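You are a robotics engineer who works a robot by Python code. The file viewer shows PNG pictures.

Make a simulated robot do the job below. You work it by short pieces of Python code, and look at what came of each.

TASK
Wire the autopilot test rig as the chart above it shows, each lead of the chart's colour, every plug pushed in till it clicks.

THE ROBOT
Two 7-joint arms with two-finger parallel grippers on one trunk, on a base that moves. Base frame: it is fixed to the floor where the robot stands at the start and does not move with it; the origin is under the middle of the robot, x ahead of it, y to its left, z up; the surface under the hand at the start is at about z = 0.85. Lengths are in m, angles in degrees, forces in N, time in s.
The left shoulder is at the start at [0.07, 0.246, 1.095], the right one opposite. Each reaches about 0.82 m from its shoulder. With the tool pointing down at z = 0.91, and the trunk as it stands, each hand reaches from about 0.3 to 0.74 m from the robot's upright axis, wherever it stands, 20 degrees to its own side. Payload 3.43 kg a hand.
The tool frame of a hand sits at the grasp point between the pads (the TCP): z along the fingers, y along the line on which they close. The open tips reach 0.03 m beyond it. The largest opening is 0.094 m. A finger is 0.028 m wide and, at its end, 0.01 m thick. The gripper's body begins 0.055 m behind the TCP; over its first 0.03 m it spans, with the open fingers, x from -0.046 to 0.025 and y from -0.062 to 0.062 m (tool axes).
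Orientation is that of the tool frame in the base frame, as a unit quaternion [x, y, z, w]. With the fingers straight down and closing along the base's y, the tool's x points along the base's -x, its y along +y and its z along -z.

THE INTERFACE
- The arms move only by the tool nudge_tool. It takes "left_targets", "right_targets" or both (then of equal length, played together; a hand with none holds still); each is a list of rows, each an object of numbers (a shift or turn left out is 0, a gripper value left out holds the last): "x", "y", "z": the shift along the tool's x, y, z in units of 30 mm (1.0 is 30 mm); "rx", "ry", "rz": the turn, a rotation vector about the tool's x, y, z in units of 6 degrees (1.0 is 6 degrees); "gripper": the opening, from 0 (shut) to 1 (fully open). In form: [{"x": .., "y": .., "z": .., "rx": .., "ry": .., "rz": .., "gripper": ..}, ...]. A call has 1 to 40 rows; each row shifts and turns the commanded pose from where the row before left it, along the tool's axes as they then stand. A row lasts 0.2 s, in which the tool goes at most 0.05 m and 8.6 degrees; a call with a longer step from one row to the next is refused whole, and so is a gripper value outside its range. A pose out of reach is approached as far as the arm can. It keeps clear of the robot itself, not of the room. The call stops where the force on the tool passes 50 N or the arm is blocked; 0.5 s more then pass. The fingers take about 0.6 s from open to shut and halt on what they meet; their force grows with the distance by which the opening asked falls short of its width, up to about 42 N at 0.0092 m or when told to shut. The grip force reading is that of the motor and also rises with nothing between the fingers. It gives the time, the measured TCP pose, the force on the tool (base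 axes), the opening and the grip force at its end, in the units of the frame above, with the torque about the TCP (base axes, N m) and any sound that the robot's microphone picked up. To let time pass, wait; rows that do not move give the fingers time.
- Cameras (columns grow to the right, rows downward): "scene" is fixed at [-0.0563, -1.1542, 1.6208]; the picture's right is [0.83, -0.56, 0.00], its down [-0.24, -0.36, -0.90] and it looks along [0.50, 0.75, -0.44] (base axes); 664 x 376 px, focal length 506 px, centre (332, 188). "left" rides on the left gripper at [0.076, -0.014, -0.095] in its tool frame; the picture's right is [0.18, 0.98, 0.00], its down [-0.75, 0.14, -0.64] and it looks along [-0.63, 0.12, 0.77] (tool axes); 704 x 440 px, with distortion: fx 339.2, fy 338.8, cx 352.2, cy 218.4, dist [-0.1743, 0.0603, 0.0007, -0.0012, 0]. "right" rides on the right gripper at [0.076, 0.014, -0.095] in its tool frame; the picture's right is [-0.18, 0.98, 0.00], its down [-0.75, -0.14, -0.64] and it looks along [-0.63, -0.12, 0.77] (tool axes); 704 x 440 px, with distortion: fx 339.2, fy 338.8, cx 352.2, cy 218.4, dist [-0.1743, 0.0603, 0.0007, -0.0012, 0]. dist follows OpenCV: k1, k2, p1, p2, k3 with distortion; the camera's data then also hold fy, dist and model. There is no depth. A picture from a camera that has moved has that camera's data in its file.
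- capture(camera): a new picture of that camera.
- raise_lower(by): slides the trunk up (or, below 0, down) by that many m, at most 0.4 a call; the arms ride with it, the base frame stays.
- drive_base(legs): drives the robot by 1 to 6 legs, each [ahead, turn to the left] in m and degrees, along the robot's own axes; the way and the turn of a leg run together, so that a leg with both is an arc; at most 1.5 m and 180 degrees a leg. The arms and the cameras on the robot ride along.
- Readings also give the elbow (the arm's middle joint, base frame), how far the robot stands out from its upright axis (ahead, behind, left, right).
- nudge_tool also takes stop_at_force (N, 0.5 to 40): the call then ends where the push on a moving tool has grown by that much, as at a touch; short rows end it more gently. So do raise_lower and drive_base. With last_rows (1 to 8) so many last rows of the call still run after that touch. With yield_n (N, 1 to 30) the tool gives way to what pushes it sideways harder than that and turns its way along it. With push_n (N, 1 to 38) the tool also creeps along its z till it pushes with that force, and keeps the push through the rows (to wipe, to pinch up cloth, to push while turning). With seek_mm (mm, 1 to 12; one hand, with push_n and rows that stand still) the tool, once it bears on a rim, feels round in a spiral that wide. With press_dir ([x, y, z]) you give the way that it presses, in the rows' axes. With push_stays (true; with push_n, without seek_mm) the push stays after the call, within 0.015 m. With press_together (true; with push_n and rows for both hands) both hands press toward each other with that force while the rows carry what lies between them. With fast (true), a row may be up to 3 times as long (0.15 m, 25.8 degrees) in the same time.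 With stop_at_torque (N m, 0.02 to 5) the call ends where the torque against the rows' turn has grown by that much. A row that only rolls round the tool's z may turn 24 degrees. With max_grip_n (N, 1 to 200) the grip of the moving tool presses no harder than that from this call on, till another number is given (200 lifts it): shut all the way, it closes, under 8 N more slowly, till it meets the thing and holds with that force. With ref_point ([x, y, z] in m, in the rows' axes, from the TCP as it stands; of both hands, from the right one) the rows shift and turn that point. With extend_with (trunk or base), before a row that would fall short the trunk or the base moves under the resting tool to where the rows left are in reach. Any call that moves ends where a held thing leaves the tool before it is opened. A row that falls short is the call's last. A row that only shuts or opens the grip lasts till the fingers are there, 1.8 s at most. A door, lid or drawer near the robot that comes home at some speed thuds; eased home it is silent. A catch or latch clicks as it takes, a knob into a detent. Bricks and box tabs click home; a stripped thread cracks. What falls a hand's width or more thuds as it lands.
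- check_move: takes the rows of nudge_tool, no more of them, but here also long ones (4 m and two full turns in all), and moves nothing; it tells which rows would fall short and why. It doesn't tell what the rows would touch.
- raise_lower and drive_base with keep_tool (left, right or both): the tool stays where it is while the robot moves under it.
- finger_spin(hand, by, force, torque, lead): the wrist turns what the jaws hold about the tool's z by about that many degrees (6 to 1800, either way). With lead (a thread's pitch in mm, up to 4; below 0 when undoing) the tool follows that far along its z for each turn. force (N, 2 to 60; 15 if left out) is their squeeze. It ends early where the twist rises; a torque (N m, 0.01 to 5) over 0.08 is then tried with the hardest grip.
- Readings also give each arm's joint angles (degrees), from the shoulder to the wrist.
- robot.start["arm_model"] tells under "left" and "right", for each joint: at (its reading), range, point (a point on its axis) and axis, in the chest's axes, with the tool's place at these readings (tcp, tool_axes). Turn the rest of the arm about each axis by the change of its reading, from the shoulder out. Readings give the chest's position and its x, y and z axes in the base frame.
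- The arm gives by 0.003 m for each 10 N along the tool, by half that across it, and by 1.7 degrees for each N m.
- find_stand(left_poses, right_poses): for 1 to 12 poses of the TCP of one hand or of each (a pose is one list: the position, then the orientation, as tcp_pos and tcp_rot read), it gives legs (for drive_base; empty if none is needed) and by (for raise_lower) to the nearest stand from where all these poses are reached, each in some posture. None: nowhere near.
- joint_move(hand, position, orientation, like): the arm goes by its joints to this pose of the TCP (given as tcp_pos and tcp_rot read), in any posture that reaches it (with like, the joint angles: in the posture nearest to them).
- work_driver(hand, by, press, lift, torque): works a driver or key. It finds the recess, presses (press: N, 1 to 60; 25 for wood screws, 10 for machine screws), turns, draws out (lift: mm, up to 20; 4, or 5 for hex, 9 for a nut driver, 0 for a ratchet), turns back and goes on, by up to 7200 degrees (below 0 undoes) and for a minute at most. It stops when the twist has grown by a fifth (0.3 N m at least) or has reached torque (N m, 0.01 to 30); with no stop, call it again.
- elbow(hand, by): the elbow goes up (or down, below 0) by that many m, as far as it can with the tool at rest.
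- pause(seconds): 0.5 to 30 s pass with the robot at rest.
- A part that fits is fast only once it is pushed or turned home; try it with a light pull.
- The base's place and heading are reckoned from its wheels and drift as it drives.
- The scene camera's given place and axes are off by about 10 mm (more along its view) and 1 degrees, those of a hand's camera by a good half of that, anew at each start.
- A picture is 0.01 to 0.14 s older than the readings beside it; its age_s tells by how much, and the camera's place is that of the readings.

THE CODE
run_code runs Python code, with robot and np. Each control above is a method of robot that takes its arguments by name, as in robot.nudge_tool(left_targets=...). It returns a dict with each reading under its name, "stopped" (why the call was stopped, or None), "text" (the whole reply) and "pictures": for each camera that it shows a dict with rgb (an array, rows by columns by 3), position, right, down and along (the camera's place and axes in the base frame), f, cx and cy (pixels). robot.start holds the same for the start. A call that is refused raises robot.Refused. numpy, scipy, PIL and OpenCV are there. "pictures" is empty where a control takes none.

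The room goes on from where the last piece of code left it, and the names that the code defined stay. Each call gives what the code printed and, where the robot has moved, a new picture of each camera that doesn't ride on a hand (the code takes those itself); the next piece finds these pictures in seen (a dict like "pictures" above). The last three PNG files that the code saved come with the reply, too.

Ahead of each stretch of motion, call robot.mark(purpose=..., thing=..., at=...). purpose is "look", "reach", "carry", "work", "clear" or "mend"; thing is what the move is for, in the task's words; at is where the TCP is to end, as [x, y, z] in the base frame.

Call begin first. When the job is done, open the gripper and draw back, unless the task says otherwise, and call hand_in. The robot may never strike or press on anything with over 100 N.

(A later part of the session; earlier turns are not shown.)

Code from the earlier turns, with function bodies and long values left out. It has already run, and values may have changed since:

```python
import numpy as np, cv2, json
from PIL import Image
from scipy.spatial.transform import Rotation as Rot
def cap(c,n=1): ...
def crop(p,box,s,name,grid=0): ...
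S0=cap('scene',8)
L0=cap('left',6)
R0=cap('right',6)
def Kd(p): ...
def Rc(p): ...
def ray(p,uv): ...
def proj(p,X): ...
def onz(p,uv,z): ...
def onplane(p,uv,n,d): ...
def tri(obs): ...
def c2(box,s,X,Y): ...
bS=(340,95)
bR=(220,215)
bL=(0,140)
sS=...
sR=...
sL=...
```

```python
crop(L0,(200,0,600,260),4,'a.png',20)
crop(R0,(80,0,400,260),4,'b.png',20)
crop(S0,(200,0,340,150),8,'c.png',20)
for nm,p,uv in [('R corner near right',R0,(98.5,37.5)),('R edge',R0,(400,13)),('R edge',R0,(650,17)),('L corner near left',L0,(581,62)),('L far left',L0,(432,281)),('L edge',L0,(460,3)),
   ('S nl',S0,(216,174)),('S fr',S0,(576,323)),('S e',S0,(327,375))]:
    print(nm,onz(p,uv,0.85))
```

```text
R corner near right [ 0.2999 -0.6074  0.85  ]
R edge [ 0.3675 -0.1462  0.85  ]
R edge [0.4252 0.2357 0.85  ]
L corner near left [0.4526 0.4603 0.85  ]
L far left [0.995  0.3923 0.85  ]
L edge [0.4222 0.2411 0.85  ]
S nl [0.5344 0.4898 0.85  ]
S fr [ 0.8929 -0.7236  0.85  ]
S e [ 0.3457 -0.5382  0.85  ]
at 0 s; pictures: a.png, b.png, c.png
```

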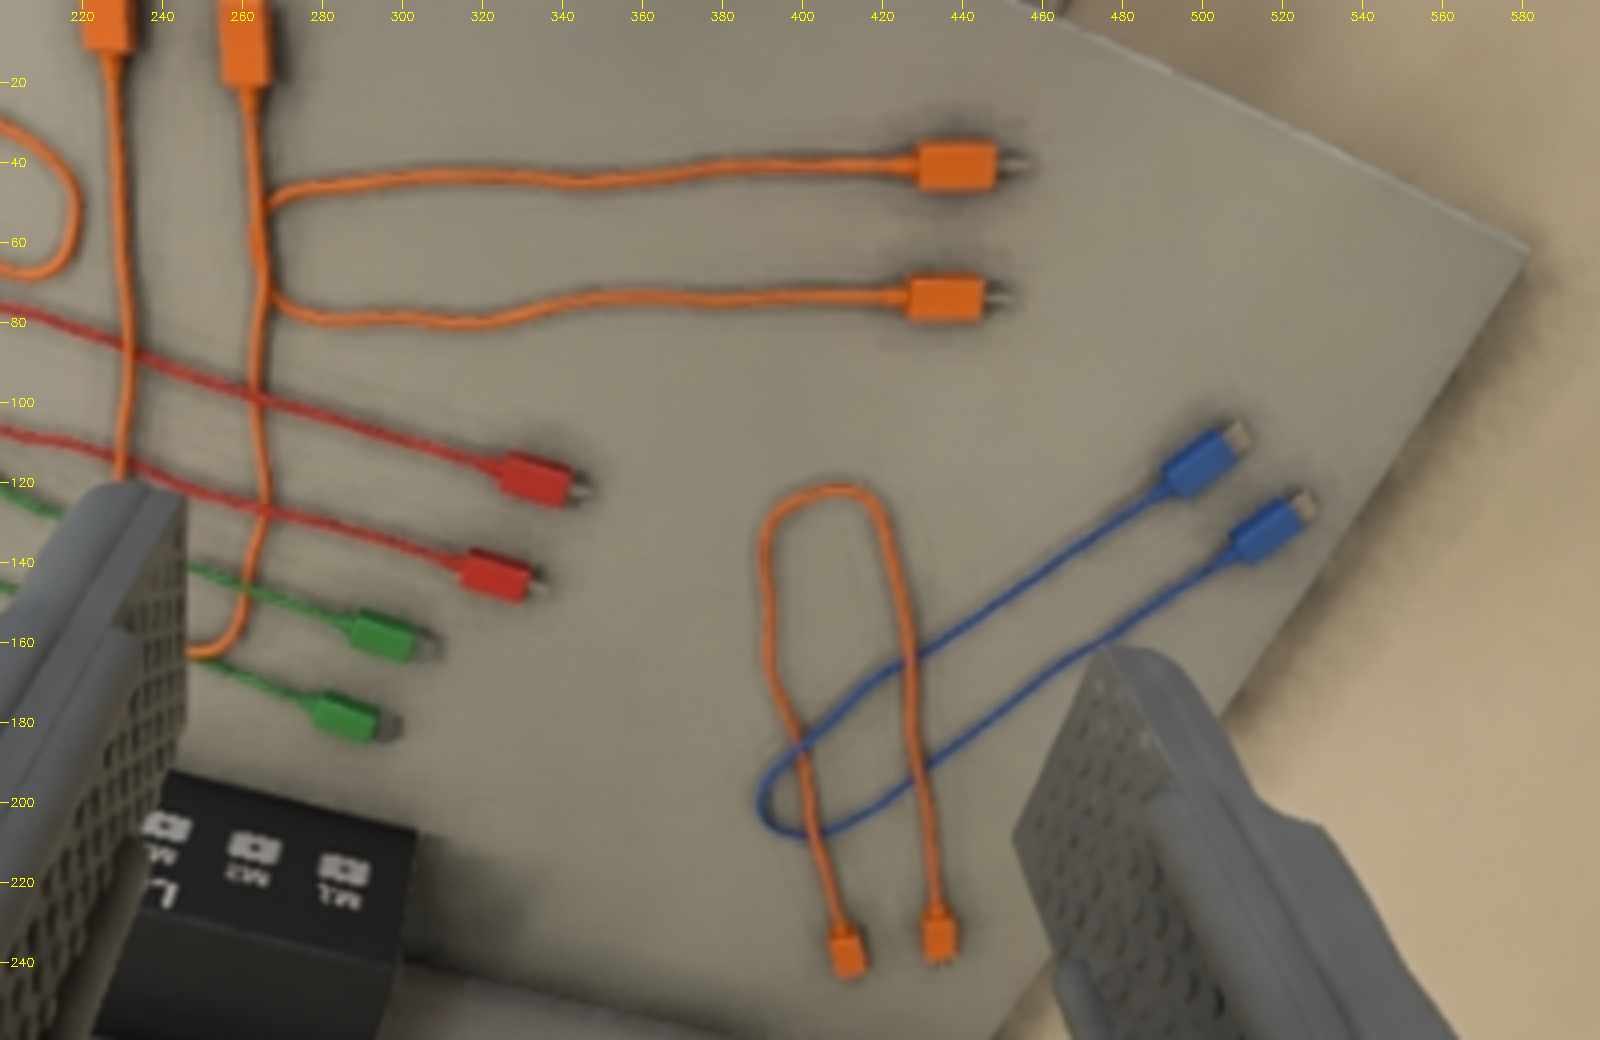

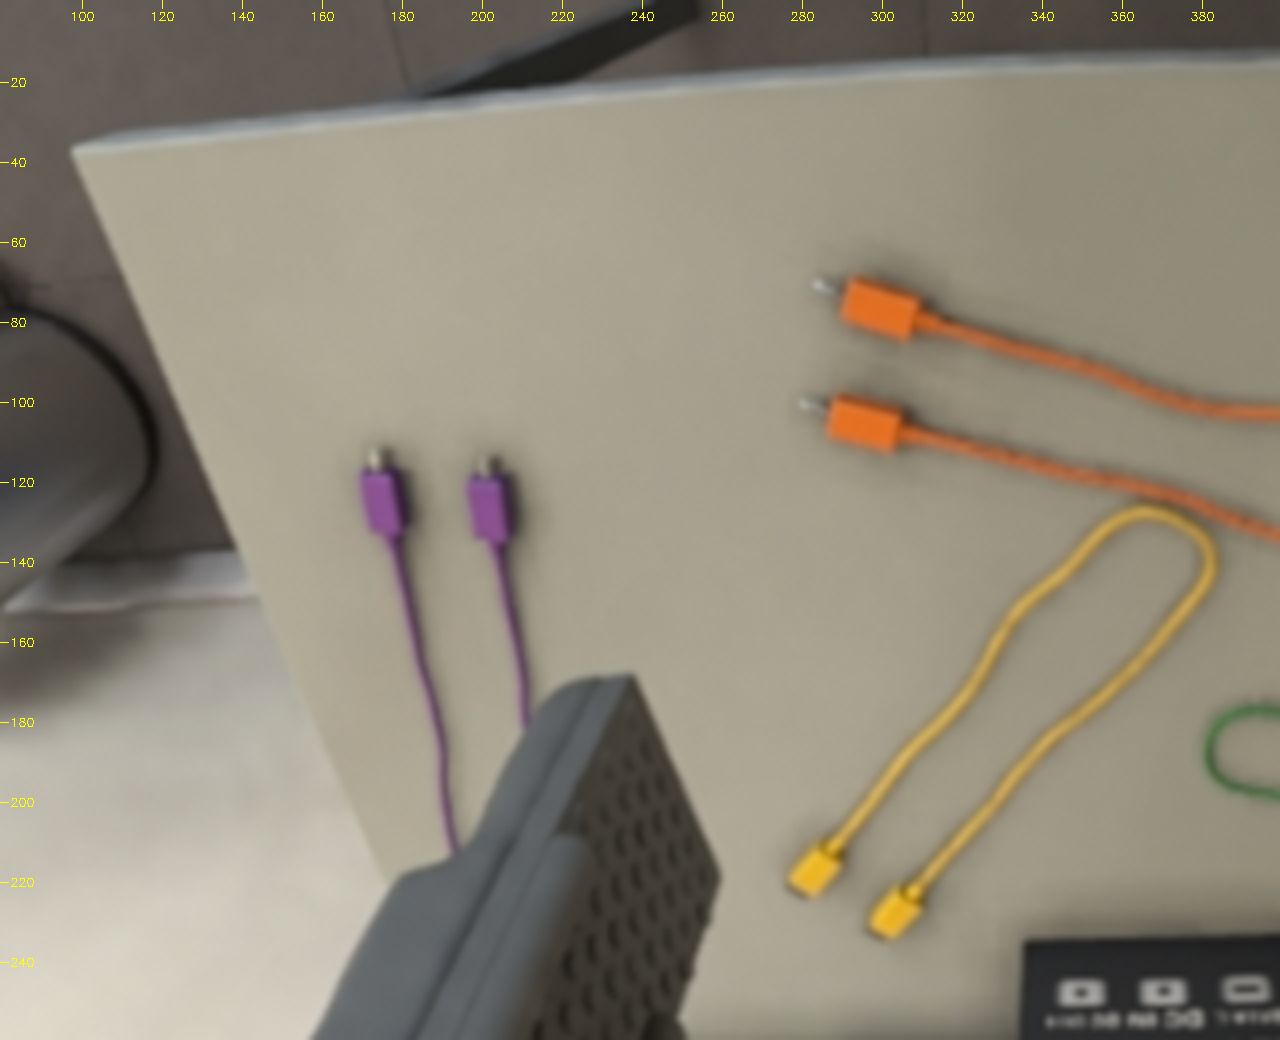

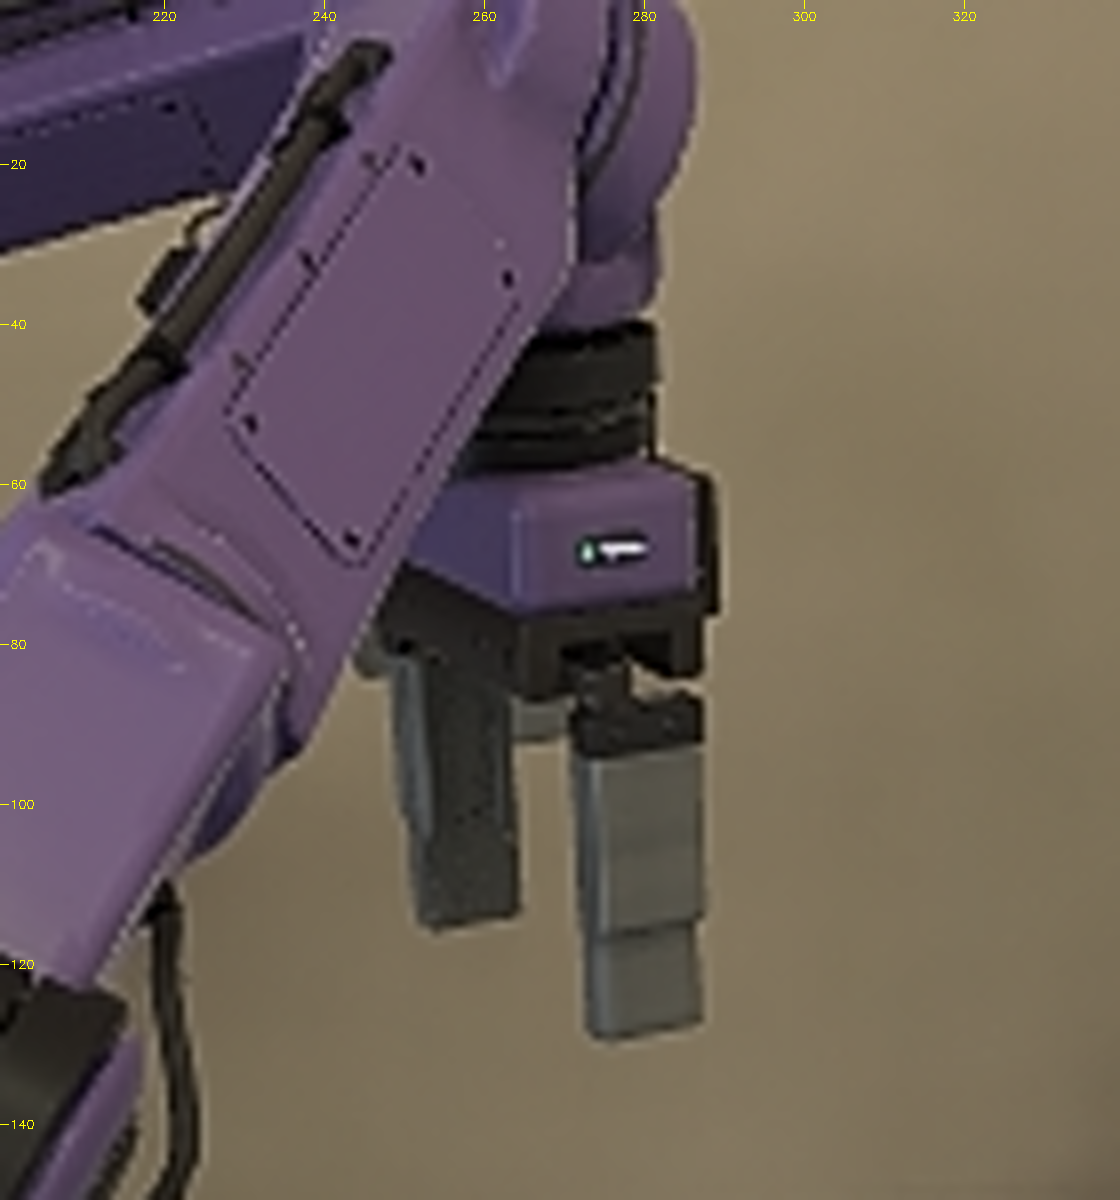

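```python
from scipy.optimize import least_squares
def colmask(rgb,col):
    hsv=cv2.cvtColor(rgb,cv2.COLOR_RGB2HSV).astype(int);h,s,v=hsv[...,0],hsv[...,1],hsv[...,2]
    if col=='orange': return (h>=6)&(h<=16)&(s>140)&(v>70)
    if col=='yellow': return (h>=18)&(h<=30)&(s>140)&(v>70)
    if col=='red': return ((h<=5)|(h>=174))&(s>130)&(v>50)
    if col=='green': return (h>=45)&(h<=80)&(s>90)&(v>35)
    if col=='blue': return (h>=100)&(h<=120)&(s>100)&(v>45)
    if col=='purple': return (h>=132)&(h<=160)&(s>80)&(v>45)
# plug body centres read from the zooms
pS={'bl1':(188,137),'bl2':(186,166),'o4a':(532,95),'o4b':(587,108),'o3a':(146,274),'o3b':(206,249),'r1':(448,295),'r2':(519,282),'g1':(606,296),'g2':(678,285),
'o2a':(334,444),'o2b':(366,487),'o1a':(512,750),'o1b':(612,739),'y1':(1090,681),'y2':(1100,624),'p1':(838,946),'p2':(880,1026)}
pS={k:c2((220,145),5,*v) for k,v in pS.items()}
pL={'bl1':(1202,464),'bl2':(1267,530),'o4a':(939,938),'o4b':(848,955),'o3a':(957,166),'o3b':(946,298),'r1':(536,480),'r2':(495,576),'g1':(383,636),'g2':(344,718)}
pL={k:c2((200,0),4,*v) for k,v in pL.items()}
pL['y1']=(35.2,116.8);pL['y2']=(61,138)
pR={'o1a':(161,148),'o1b':(144,263),'o2b':(787,176),'o2a':(907,173),'o3a':(1522,92),'o3b':(1505,205),'r1':(1148,455),'y1':(95,711),'y2':(175,753),'o4a':(1480,729),'o4b':(1398,765)}
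pR={k:c2((260,40),4,*v) for k,v in pR.items()}
pR['p1']=c2((80,0),4,490,508);pR['p2']=c2((80,0),4,383,500)
BOX=['M1','M2','M3','M4','A','B','C','IN','OUT'];UN=['U1','U2','U3','U4','GPS','RADIO','CAMERA','WINCH','SUPPLY']
def adj(p,d):
    q=dict(p);R=Rc(p);R2=R@Rot.from_rotvec(d[3:]).as_matrix()
    q['position']=np.array(p['position'])+R@d[:3];q['right'],q['down'],q['along']=R2.T;return q
def sock(g,k):
    x,y,yaw,z1,pt1,du,dv,z2,pt2=g
    n=np.array([np.cos(yaw),np.sin(yaw),0]);t=np.array([-np.sin(yaw),np.cos(yaw),0])
    if k in BOX: return np.array([x,y,z1])+t*pt1*(4-BOX.index(k))
    return np.array([x,y,z2])+n*du+t*(dv+pt2*(4-UN.index(k)))
names=list(pS)
g0=np.array([0.795,-0.13,-0.13,0.9,0.042,0.035,0,1.033,0.085])
X0=np.array([onz(R0,pR[k],0.857)[:2] if k in pR else onz(L0,pL[k],0.857)[:2] for k in names])
tr=np.array(robot.start['right_tcp_pos'])
def res(v):
    dS,dL,dR=v[:6],v[6:12],v[12:18];g=v[18:27];zp=v[27];X=v[28:].reshape(-1,2)
    S,L,R=adj(S0,dS),adj(L0,dL),adj(R0,dR);r=[]
    for k in sS: r+=list((proj(S,sock(g,k))-c2(bS,7,*sS[k]))/0.4)
    for k in sR: r+=list((proj(R,sock(g,k))-c2(bR,5,*sR[k]))/0.3)
    for k in sL: r+=list((proj(L,sock(g,k))-c2(bL,4,*sL[k]))/0.4)
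    for i,k in enumerate(names):
        P_=[*X[i],zp]
        r+=list((proj(S,P_)-pS[k])/0.5)
        if k in pL:r+=list((proj(L,P_)-pL[k])/0.5)
        if k in pR:r+=list((proj(R,P_)-pR[k])/0.5)
    # right finger tips in scene picture
    r+=list((proj(S,tr+[0,-0.052,-0.03])-c2((200,0),8,645,1030))/1.5)
    r+=list((proj(S,tr+[0,0.047,-0.03])-c2((200,0),8,475,922))/1.5)
    r+=list(dS[:3]/[0.008,0.008,0.02])+list(dS[3:]/0.015)
    for d in (dL,dR): r+=list(d[:3]/0.004)+list(d[3:]/0.008)
    r.append((zp-0.857)/0.005)
    return np.array(r)
v0=np.r_[np.zeros(18),g0,0.857,X0.ravel()]
sol=least_squares(res,v0,loss='soft_l1',x_scale=0.01);v=sol.x
print('rms',np.sqrt(np.mean(sol.fun**2)),np.abs(sol.fun).max())
print('S',v[:3]*1000,np.degrees(v[3:6]));print('L',v[6:9]*1000,np.degrees(v[9:12]));print('R',v[12:15]*1000,np.degrees(v[15:18]))
G=v[18:27];print(G,np.degrees(G[2]),'zp',v[27])
PL={k:v[28+2*i:30+2*i] for i,k in enumerate(names)}
for k in PL:print(k,PL[k])
DS,DL,DR=v[:6],v[6:12],v[12:18]
for k in BOX+UN:print(k,sock(G,k))
```

```text
rms 1.2327143940013174 11.31933266569871
S [-8.1443  7.3442  8.3208] [-0.1756 -1.7351 -0.4366]
L [-0.3122  4.0506  0.3108] [0.2298 0.1791 0.7347]
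R [-3.8547 -4.9535  4.7084] [ 0.1408  0.221  -0.5111]
[ 0.7965 -0.1296 -0.1454  0.8908  0.0424  0.0358  0.0002  1.028   0.0848] -8.32828617456037 zp 0.8549664378214445
bl1 [0.5712 0.3712]
bl2 [0.5925 0.413 ]
o4a [0.8453 0.3446]
o4b [0.8654 0.3003]
o3a [0.4802 0.2323]
o3b [0.5281 0.2428]
r1 [0.6314 0.0997]
r2 [0.6777 0.0891]
g1 [0.7148 0.0441]
g2 [0.7608 0.0297]
o2a [ 0.4838 -0.0244]
o2b [ 0.4787 -0.0734]
o1a [ 0.4279 -0.3146]
o1b [ 0.4724 -0.3334]
y1 [ 0.6968 -0.4222]
y2 [ 0.7327 -0.3899]
p1 [ 0.4761 -0.5037]
p2 [ 0.4619 -0.5501]
M1 [0.821  0.038  0.8908]
M2 [ 0.8149 -0.0039  0.8908]
M3 [ 0.8087 -0.0458  0.8908]
M4 [ 0.8026 -0.0877  0.8908]
A [ 0.7965 -0.1296  0.8908]
B [ 0.7903 -0.1715  0.8908]
C [ 0.7842 -0.2134  0.8908]
IN [ 0.7781 -0.2553  0.8908]
OUT [ 0.7719 -0.2972  0.8908]
U1 [0.881 0.201 1.028]
U2 [0.8687 0.1171 1.028 ]
U3 [0.8564 0.0332 1.028 ]
U4 [ 0.8442 -0.0507  1.028 ]
GPS [ 0.8319 -0.1346  1.028 ]
RADIO [ 0.8196 -0.2186  1.028 ]
CAMERA [ 0.8073 -0.3025  1.028 ]
WINCH [ 0.795  -0.3864  1.028 ]
SUPPLY [ 0.7827 -0.4703  1.028 ]
at 0 s; pictures: none, as the robot has not moved
```

```python
S,L,R=adj(S0,DS),adj(L0,DL),adj(R0,DR)
for k in sS:
    print(k,proj(S,sock(G,k))-c2(bS,7,*sS[k]), proj(R,sock(G,k))-c2(bR,5,*sR[k]) if k in sR else '', proj(L,sock(G,k))-c2(bL,4,*sL[k]) if k in sL else '')
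for k in names:
    P_=[*PL[k],v[27]]
    print(k,proj(S,P_)-pS[k],proj(R,P_)-pR[k] if k in pR else '',proj(L,P_)-pL[k] if k in pL else '')
print(proj(S,tr+[0,-0.052,-0.03])-c2((200,0),8,645,1030),proj(S,tr+[0,0.047,-0.03])-c2((200,0),8,475,922))
for nm,p,uv in [('R corner near right',R,(97,36.5)),('R edge',R,(400,16)),('L corner near left',L,(581,62)),('L far left',L,(432,281)),('L edge',L,(460,3)),
   ('S nl',S,(216,174)),('S fr',S,(576,323)),('S e',S,(327,375))]:
    print(nm,onz(p,uv,0.848))
n=np.array([np.cos(G[2]),np.sin(G[2]),0]);d=n@sock(G,'A')
for nm,uv in [('box top right',c2(bS,7,686,905)),('box bot right',c2(bS,7,662,1126)),('box top left',c2(bS,7,187,508))]:
    print(nm,onplane(S,uv,n,d))
for nm,uv in [('sup bot right',c2(bS,7,1098,958)),('sup top right',c2(bS,7,1128,778))]:
    print(nm,onplane(S,uv,n,d+G[5]))
crop(S0,(0,0,260,376),4,'a.png',20)
```

```text
M1 [0.2225 0.0865]  [ 0.2358 -0.1157]
M2 [ 0.1449 -0.0083] [ 0.007  -0.1069] [ 0.1304 -0.0663]
M3 [0.0572 0.1336] [0.0717 0.0923] [-0.4576 -0.0936]
M4 [0.121  0.0998] [-0.0383 -0.1279] 
A [0.0709 0.0507] [0.131  0.0284] 
B [-0.0705 -0.1372] [ 0.0427 -0.0427] 
C [0.0072 0.1287] [-0.0323  0.0558] [-0.0888 -0.0071]
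IN [-0.0976 -0.1284] [-0.0182 -0.0788] [0.0614 0.1429]
OUT [-0.0692 -0.1685] [-0.0363  0.1513] [-0.0713  0.0386]
U1 [-0.2431 -0.2768]  
U2 [ 0.0826 -0.2467]  
U3 [0.1276 0.1888]  [0.0138 0.4439]
U4 [-0.2557  0.2676] [-0.0818  0.0366] [-0.2602  0.164 ]
GPS [-0.0454 -0.0399] [ 0.1417 -0.0569] 
RADIO [-0.1865  0.1168] [-0.0298 -0.0438] 
CAMERA [-0.0103  0.0455] [-0.0235 -0.0033] [-0.2038 -0.1763]
WINCH [0.0625 0.0912] [0.0266 0.0376] [0.2899 0.1985]
SUPPLY [-0.0327  0.0754] [-0.0476 -0.0968] 
bl1 [-0.8468  5.5997]  [-0.0576  0.2746]
bl2 [ 0.1057 -5.6597]  [-0.0424 -0.1368]
o4a [ 0.2993 -0.2997] [0.2309 0.0886] [-0.1219 -0.2955]
o4b [ 0.1917 -0.086 ] [0.1335 0.0439] [-0.0498 -0.1504]
o3a [-0.3   -0.119] [-0.2769 -0.038 ] [0.144  0.0899]
o3b [-0.1849  0.0223] [-0.1018  0.1252] [ 0.086 -0.039]
r1 [ 0.1395 -0.0652] [ 0.1215 -0.0474] [-0.0781 -0.0292]
r2 [0.096  0.1712]  [ 0.0627 -0.0149]
g1 [ 0.0348 -0.043 ]  [ 0.0047 -0.0254]
g2 [0.1193 0.2625]  [ 0.0947 -0.0191]
o2a [-0.2232  0.3954] [0.0434 0.1656] 
o2b [-0.1029  0.0733] [-0.0002  0.0657] 
o1a [-0.0973 -0.2541] [-0.1116  0.0317] 
o1b [-0.0215 -0.215 ] [-0.0858 -0.0121] 
y1 [ 0.4617 -0.3874] [ 0.0981 -0.3456] [-0.0419 -0.0781]
y2 [ 0.2262 -0.0783] [-0.136   0.0621] [ 0.2553 -0.2754]
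p1 [-0.0671 -0.0215] [-0.0367  0.0574] 
p2 [-0.0478 -0.0317] [-0.0389  0.043 ] 
[-0.047   0.7034] [0.4285 1.2931]
R corner near right [ 0.2988 -0.6108  0.848 ]
R edge [ 0.3673 -0.1514  0.848 ]
L corner near left [0.4565 0.4709 0.848 ]
L far left [1.0019 0.3953 0.848 ]
L edge [0.4239 0.2481 0.848 ]
S nl [0.4668 0.4934 0.848 ]
S fr [ 0.8521 -0.6945  0.848 ]
S e [ 0.3118 -0.5258  0.848 ]
box top right [ 0.7667 -0.3331  0.9499]
box bot right [ 0.7669 -0.3318  0.852 ]
box top left [0.8246 0.0624 0.9489]
sup bot right [ 0.7773 -0.5073  1.0121]
sup top right [ 0.7773 -0.5078  1.0786]
at 0 s; pictures: a.png
```

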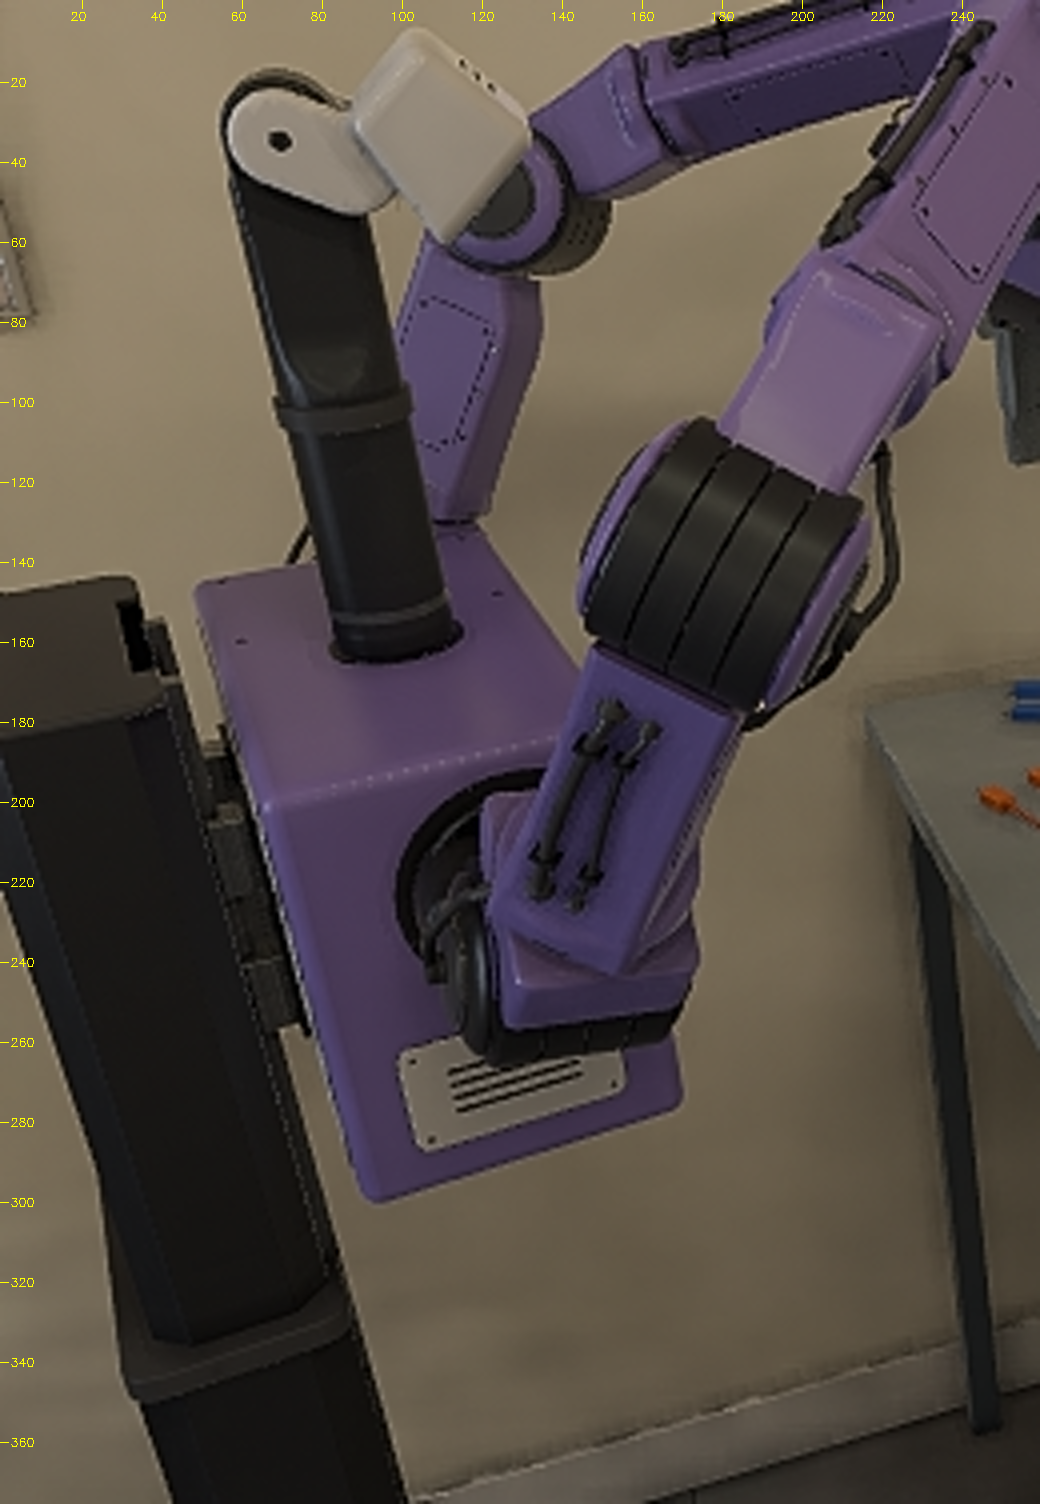

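```python
pS['bl1'],pS['bl2']=pS['bl2'],pS['bl1']
sol=least_squares(res,v,loss='soft_l1',x_scale=0.01);v=sol.x
G=v[18:27].copy();DS,DL,DR=v[:6].copy(),v[6:12].copy(),v[12:18].copy()
PL={k:v[28+2*i:30+2*i].copy() for i,k in enumerate(names)}
print('rms',np.sqrt(np.mean(sol.fun**2)),G,np.degrees(G[2]),v[27]);print(DS,DL,DR)
S,L,R=adj(S0,DS),adj(L0,DL),adj(R0,DR)
def ortho(p,z,x0,x1,y0,y1,res_):
    xs=np.arange(x1,x0,-res_);ys=np.arange(y1,y0,-res_)
    Y,X=np.meshgrid(ys,xs);Pn=np.stack([X,Y,np.full_like(X,z)],-1).reshape(-1,3)
    c=(Pn-np.array(p['position']))@Rc(p);ok=(c[:,2]>0.02)&(np.hypot(c[:,0],c[:,1])<1.6*c[:,2])
    uv=proj(p,Pn).astype(np.float32);uv[~ok]=-10
    return cv2.remap(p['rgb'],uv[:,0].reshape(X.shape),uv[:,1].reshape(X.shape),cv2.INTER_CUBIC)
def gridov(im,x0,x1,y0,y1,res_,step=0.1):
    im=im.copy()
    for x in np.arange(np.ceil(x0/step)*step,x1,step):
        r=int((x1-x)/res_);cv2.line(im,(0,r),(12,r),(255,255,0),1);cv2.putText(im,f'{x:.2f}',(14,r+4),0,0.45,(255,255,0),1)
    for y in np.arange(np.ceil(y0/step)*step,y1,step):
        c=int((y1-y)/res_);cv2.line(im,(c,0),(c,12),(255,255,0),1);cv2.putText(im,f'{y:.2f}',(c-18,26),0,0.45,(255,255,0),1)
    return im
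B=(0.28,1.02,-0.72,0.52,0.0008)
for nm,p in (('a',S),('b',L),('c',R)):
    Image.fromarray(gridov(ortho(p,0.855,*B),*B)).save(nm+'.png')
```

```text
rms 0.4424430106237667 [ 0.7962 -0.1297 -0.1452  0.8908  0.0423  0.0358  0.0002  1.0279  0.0848] -8.318450972754155 0.8549831563039548
[-0.0078  0.0072  0.0083 -0.0032 -0.0306 -0.0074] [-0.0003  0.004   0.0004  0.0043  0.003   0.0128] [-0.0039 -0.005   0.0047  0.0027  0.0038 -0.009 ]
at 0 s; pictures: a.png, b.png, c.png
```

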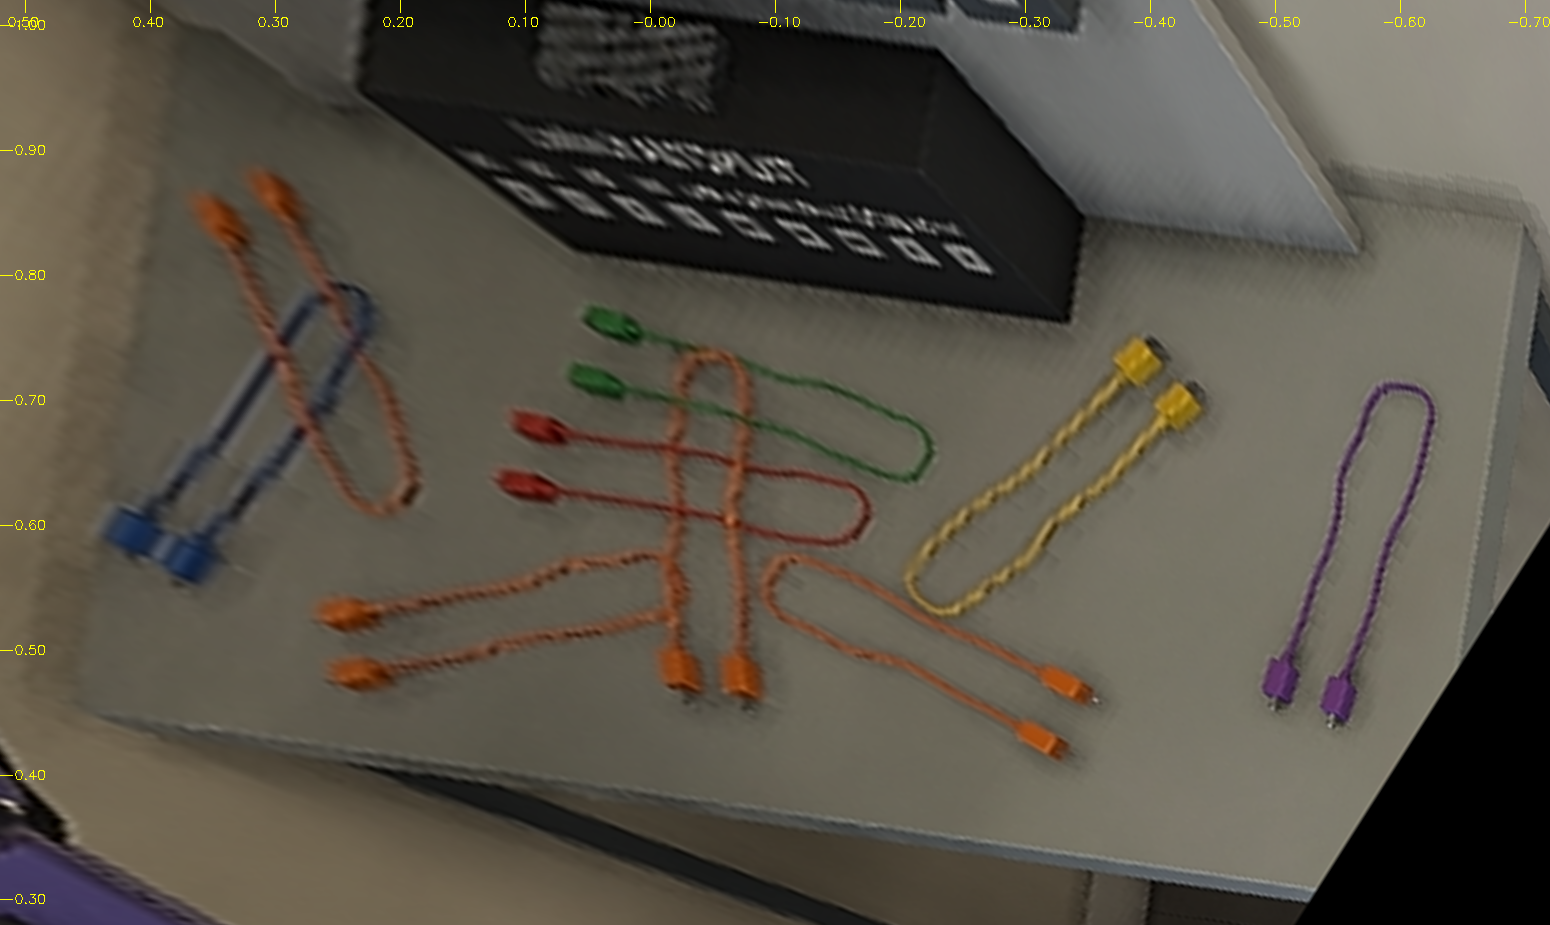

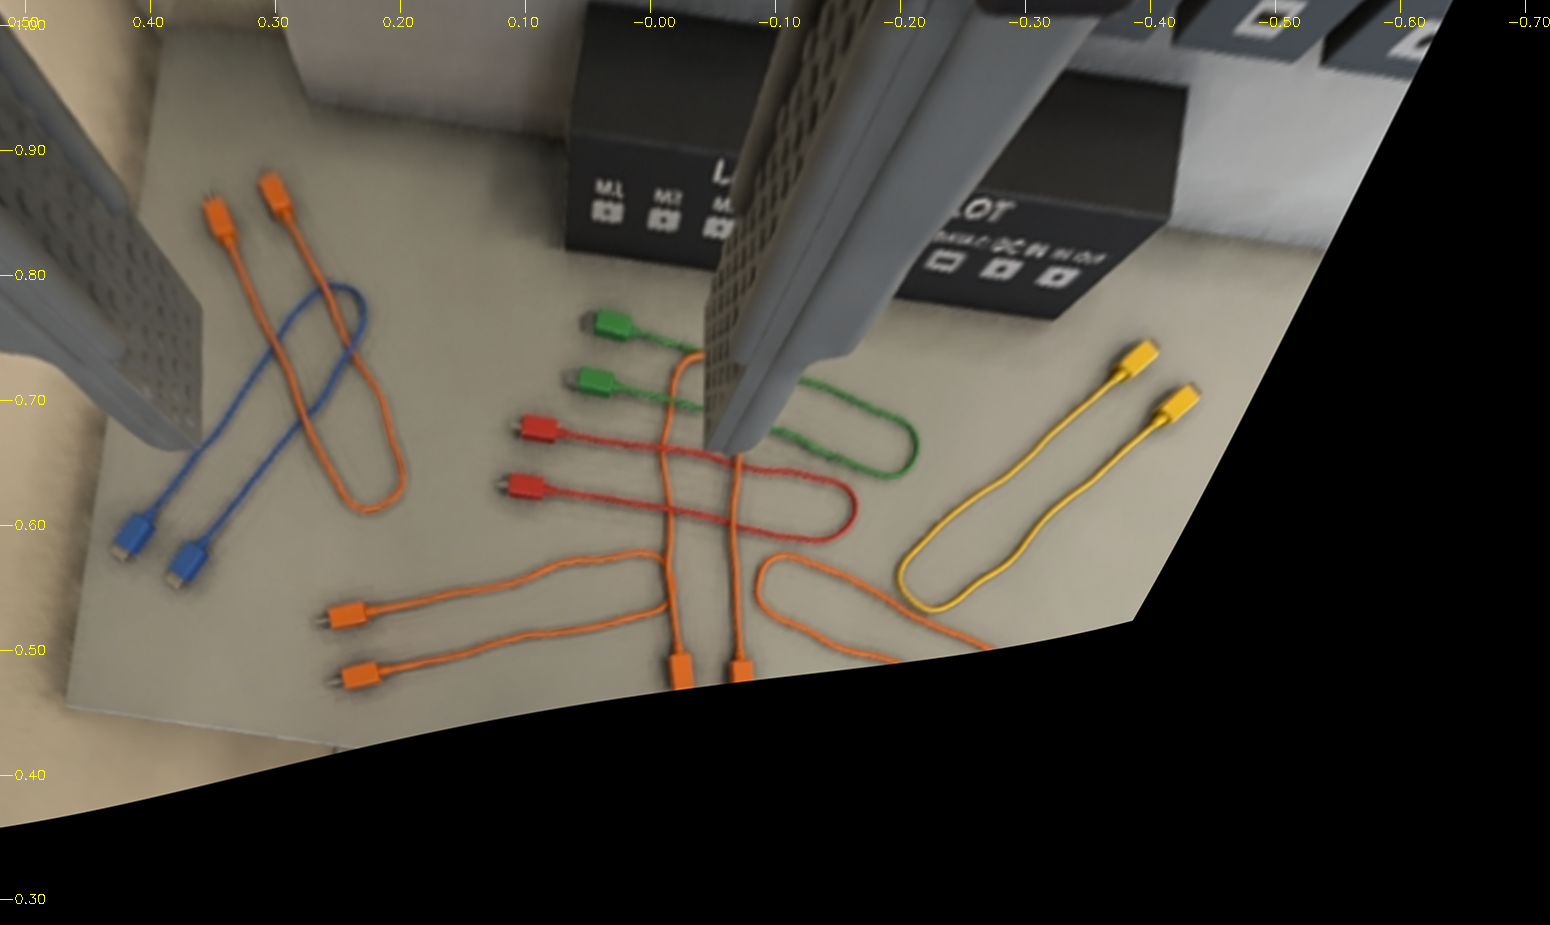

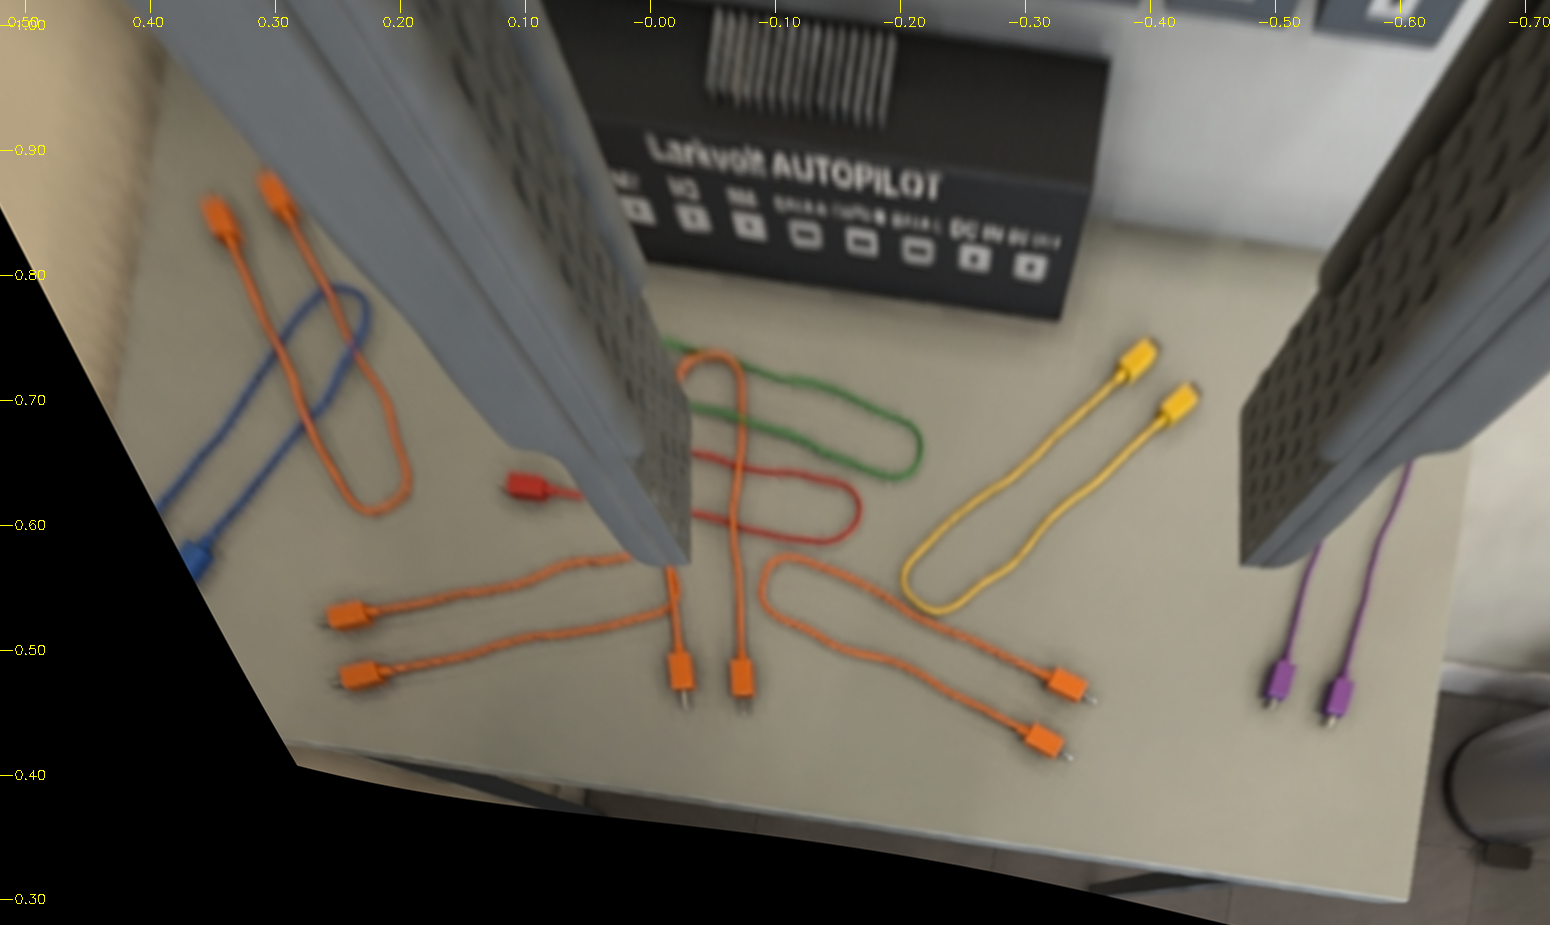

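```python
AM=robot.start['arm_model']
class Arm:
    def __init__(s,h):
        m=AM[h];s.h=h;s.q0=np.radians(m['at']);s.lim=np.radians(m['range'])
        s.pt=np.array(m['point']);s.ax=np.array(m['axis']);s.ax/=np.linalg.norm(s.ax,axis=1)[:,None]
        s.tcp=np.array(m['tcp']);M=np.array(m['tool_axes']).T;u,_,vt=np.linalg.svd(M);s.R0=u@vt
        s.K=[np.array([[0,-a[2],a[1]],[a[2],0,-a[0]],[-a[1],a[0],0]]) for a in s.ax];s.K2=[k@k for k in s.K]
    def fk(s,q):
        R=np.eye(3);t=np.zeros(3);pts=np.zeros((7,3));axs=np.zeros((7,3))
        for i in range(7):
            pts[i]=R@s.pt[i]+t;axs[i]=R@s.ax[i]
            d=q[i]-s.q0[i];Ri=np.eye(3)+np.sin(d)*s.K[i]+(1-np.cos(d))*s.K2[i]
            t=t+R@(s.pt[i]-Ri@s.pt[i]);R=R@Ri
        return R@s.tcp+t,R@s.R0,pts,axs
    def ik(s,p,Rt,q,it=60,pref=None,w=0.0):
        q=np.array(q,float)
        for _ in range(it):
            x,Rr,pts,axs=s.fk(q)
            e=np.r_[p-x,0.25*cv2.Rodrigues(Rt@Rr.T)[0].ravel()]
            if np.linalg.norm(e)<2e-4 and w==0:break
            J=np.vstack([np.cross(axs,x-pts).T,0.25*axs.T])
            for _2 in range(3):
                Jp=J.T@np.linalg.inv(J@J.T+2e-5*np.eye(6));dq=Jp@e
                if w:
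                    mid=s.lim.mean(1);half=(s.lim[:,1]-s.lim[:,0])/2;u=(q-mid)/half
                    dq+=(np.eye(7)-Jp@J)@(-w*u**5)
                bad=((q<=s.lim[:,0]+1e-6)&(dq<0))|((q>=s.lim[:,1]-1e-6)&(dq>0))
                if not bad.any():break
                J=J.copy();J[:,bad]=0
            m=np.abs(dq).max()
            if m>0.3:dq*=0.3/m
            q=np.clip(q+dq,s.lim[:,0],s.lim[:,1])
        x,Rr,pts,axs=s.fk(q)
        e=np.r_[p-x,0.25*cv2.Rodrigues(Rt@Rr.T)[0].ravel()]
        return q,np.linalg.norm(e),pts
ARM={h:Arm(h) for h in ('left','right')}
for h in ARM:
    a=ARM[h];print(h,np.linalg.norm(a.pt[3]-a.pt[1]),np.linalg.norm(a.pt[5]-a.pt[3]),np.linalg.norm(a.tcp-a.pt[5]))
    q=a.q0.copy();q[3]=np.radians(2);x,_,pts,_=a.fk(q);print(np.linalg.norm(pts[5]-pts[1]))
def toolR(yaw,th):
    yaw,th=np.radians(yaw),np.radians(th)
    n=np.array([np.cos(yaw),np.sin(yaw),0]);up=np.array([0,0,1.])
    z=n*np.sin(th)-up*np.cos(th);x=-n*np.cos(th)-up*np.sin(th)
    return np.array([x,np.cross(z,x),z]).T
YAW={'bl1':147,'bl2':147,'o4a':22,'o4b':25,'o3a':101,'o3b':100,'r1':83,'r2':83,'g1':78,'g2':77,'o2a':-175,'o2b':-177,'o1a':-120,'o1b':-118,'y1':-46,'y2':-46,'p1':166,'p2':167}
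RY=np.degrees(G[2]);NN=np.array([np.cos(G[2]),np.sin(G[2]),0]);TT=np.array([-NN[1],NN[0],0])
def tochest(p,Rt,st):
    Rb=Rot.from_euler('z',st[2],degrees=True).as_matrix()
    return Rb.T@(p-np.array([st[0],st[1],st[3]])),Rb.T@Rt
import time
def table(st,th):
    print('stand',st,'tilt',th)
    for h in ARM:
        a=ARM[h];print(h)
        qref,_,_=a.ik(*tochest(sock(G,'M3' if h=='left' else 'C')-NN*0.03+[0,0,0.025],toolR(RY,th),st),a.q0,80,w=0.1)
        for k in (BOX[:7:2]+UN[:5:2] if h=='left' else BOX[2::2]+UN[4::2]):
            q,e,pts=a.ik(*tochest(sock(G,k)-NN*0.025+[0,0,0.025],toolR(RY,th),st),qref,40,w=0.1)
            print('  ',k.ljust(7),np.degrees(q).round(0),round(e*1000,1),pts[3].round(2))
        for k in names:
            if (h=='left' and PL[k][1]<-0.1) or (h=='right' and PL[k][1]>0.12) or k[-1] in 'b2' :continue
            out=[]
            for sg in (1,-1):
                dy=(YAW[k]-RY)%360 if sg>0 else -((RY-YAW[k])%360)
                if abs(dy)>260:continue
                q=qref.copy();p0=sock(G,'M3' if h=='left' else 'C')-NN*0.03+[0,0,0.025];p1=np.r_[PL[k],0.882]
                em=0
                for u in np.linspace(0,1,12)[1:]:
                    q,e,pts=a.ik(*tochest(p0+(p1-p0)*u+[0,0,0.08*np.sin(np.pi*u)],toolR(RY+dy*u,th),st),q,12,w=0.1);em=max(em,e)
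                print('  ',k.ljust(7),round(dy),np.degrees(q).round(0),round(e*1000,1),round(em*1000,1),pts[3].round(2))
t0=time.time();table((0.13,-0.03,-8.3,1.096),25);print(time.time()-t0)
```

```text
left 0.29096164695712046 0.33579994044073325 0.19000002631578766
0.6248704435477322
right 0.2910641510045509 0.33572126831644133 0.19000076315636213
0.6249002825987622
stand (0.13, -0.03, -8.3, 1.096) tilt 25
left
   M1      [124.  21.  38.  84. -58. -50.  64.] 0.0 [0.31 0.33 0.14]
   M3      [120.  10.  43.  77. -56. -54.  72.] 0.0 [0.33 0.28 0.13]
   A       [114.  -0.  50.  66. -55. -62.  77.] 0.0 [0.34 0.22 0.1 ]
   C       [104. -14.  59.  45. -56. -73.  79.] 0.0 [0.34 0.15 0.05]
   U1      [128.  37.  44.  66. -42. -73.  38.] 0.0 [0.27 0.4  0.14]
   U3      [127.  19.  48.  66. -41. -72.  56.] 0.0 [0.31 0.32 0.15]
   GPS     [117.  -6.  57.  43. -39. -83.  66.] 0.0 [0.33 0.19 0.12]
   bl1     155 [136.  -3. -33. 106.  23. -61. 141.] 0.0 0.0 [0.29 0.24 0.19]
   bl1     -205 [ 114.   82.   58.  106.  -40. -134. -132.] 0.0 0.0 [0.14 0.53 0.01]
   o4a     30 [117.  47.  36.  69. -63. -57.  63.] 0.0 0.0 [0.27 0.45 0.07]
   o3a     109 [161. -10.   1. 141. -17. -38. 147.] 0.0 0.0 [0.19 0.2  0.26]
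   o3a     -251 [ 110.   75.   60.  141.  -49. -132. -138.] 0.0 0.0 [0.17 0.52 0.02]
   r1      91 [142.  -8.  15. 105. -19. -60. 150.] 0.0 0.0 [0.27 0.2  0.21]
   g1      86 [127.  -8.  20.  78. -19. -75. 149.] 0.0 0.0 [0.31 0.2  0.15]
   o2a     193 [167. -23.  10. 117.  83. -80. 171.] 207.5 207.5 [0.16 0.13 0.25]
   o2a     -167 [102.  34.  71. 112. -33. -91. -69.] 0.0 0.0 [0.32 0.38 0.04]
right
   M3      [ 99. -10.  71.  47. -68. -79.  82.] 0.0 [ 0.35 -0.17  0.03]
   A       [105.   6.  65.  67. -69. -74.  83.] 0.0 [ 0.35 -0.25  0.06]
   C       [108.  20.  63.  78. -71. -70.  79.] 0.0 [ 0.34 -0.32  0.07]
   OUT     [109.  33.  61.  84. -73. -68.  72.] 0.0 [ 0.32 -0.38  0.07]
   GPS     [112.  -2.  71.  44. -52. -89.  71.] 0.0 [ 0.34 -0.21  0.1 ]
   CAMERA  [117.  26.  67.  67. -55. -84.  63.] 0.0 [ 0.32 -0.35  0.11]
   SUPPLY  [117.  43.  67.  65. -55. -84.  45.] 0.0 [ 0.28 -0.42  0.09]
   r1      91 [ 92.  -6.  81.  68. -57. -68.  -2.] 0.0 0.0 [ 0.36 -0.19  0.  ]
   g1      86 [ 90.  -7.  81.  50. -50. -73. -14.] 0.0 0.0 [ 0.35 -0.18 -0.  ]
   o2a     193 [  96.    6.   77.   91.  -27. -105.  -80.] 0.0 0.0 [ 0.36 -0.25  0.03]
   o2a     -167 [154. -17.  27. 116.  53. -51. 166.] 143.3 143.3 [ 0.21 -0.15  0.23]
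   o1a     248 [ 105.   56.   66.  132.  -43. -126. -129.] 0.0 0.0 [ 0.25 -0.47  0.04]
   o1a     -112 [158. -13.  12. 132.  -7. -47. 156.] 0.0 0.0 [ 0.2  -0.17  0.25]
   y1      -38 [116.  41.  47.  90. -76. -73. 107.] 0.0 0.0 [ 0.29 -0.42  0.08]
   p1      174 [ 107.   74.   63.   97.  -30. -127. -108.] 0.0 0.0 [ 0.17 -0.52  0.02]
   p1      -186 [127.  -9. -39.  97.  51. -82. 165.] 0.0 0.0 [ 0.32 -0.22  0.15]
3.4097423553466797
at 0 s; pictures: none, as the robot has not moved
```

```python
ST=robot.start
def show(r,h=None):
    for k in r:
        if k in('text','pictures','arm_model','chest axes'):continue
        if h and (k.startswith('left' if h=='right' else 'right')):continue
        print(k,':',r[k],end='; ')
    print()
robot.mark(purpose='reach',thing='leads and test rig',at=[0.47,-0.28,1.30])
ST=robot.drive_base(legs=[[0.14,-8.3]])
show(ST);print(ST['text'][:300]);print(list(ST['pictures']))
L1=cap('left',4);R1=cap('right',4)
def full(p,name,s=2,flip=False):
    im=cv2.resize(p['rgb'],None,fx=s,fy=s,interpolation=cv2.INTER_CUBIC)
    if flip: im=im[::-1,::-1]
    Image.fromarray(np.ascontiguousarray(im)).save(name)
full(L1,'a.png');full(R1,'b.png')
```

```text
stopped : None; time : 1.8; left_tcp_pos : [0.6295, 0.0205, 1.2784]; left_tcp_rot : [0.07, 0.998, 0.0, -0.001]; left_wrist_force : [1.1, -0.2, -0.1]; left_moment : [0.01, -0.01, 0.02]; left_gripper_width : 0.0939; left_grasp_force : 0.1; left_joint angles : [158.2, 3.7, 36.6, 58.7, 32.5, -132.6, 78.1]; left_elbow : [0.3743, 0.2073, 1.3551]; right_tcp_pos : [0.4696, -0.2772, 1.2968]; right_tcp_rot : [0.069, 0.998, 0.001, 0.0]; right_wrist_force : [0.9, 0.4, 1.2]; right_moment : [0.01, 0.01, -0.02]; right_gripper_width : 0.0938; right_grasp_force : 0.0; right_joint angles : [169.7, 37.8, 53.2, 88.3,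 28.1, -149.6, 103.4]; right_elbow : [0.2109, -0.4257, 1.3313]; trunk travel left (down, up) : [-0.675, 0.165]; robot x, y, heading : [0.1364, -0.0089, -8.1]; stands out : [0.534, 0.272, 0.322, 0.486]; chest position : [0.1416, -0.0099, 1.0946]; 
time: 1.8
left_tcp_pos: [0.6295, 0.0205, 1.2784]
left_tcp_rot: [0.07, 0.998, 0.0, -0.001]
left_wrist_force: [1.1, -0.2, -0.1]
left_moment: [0.01, -0.01, 0.02]
left_gripper_width: 0.0939
left_grasp_force: 0.1
left_joint angles: [158.2, 3.7, 36.6, 58.7, 32.5, -132.6, 78.1]
left_elbow: [0.3743, 0.2073,
[]
at 2 s; pictures: scene, a.png, b.png
```

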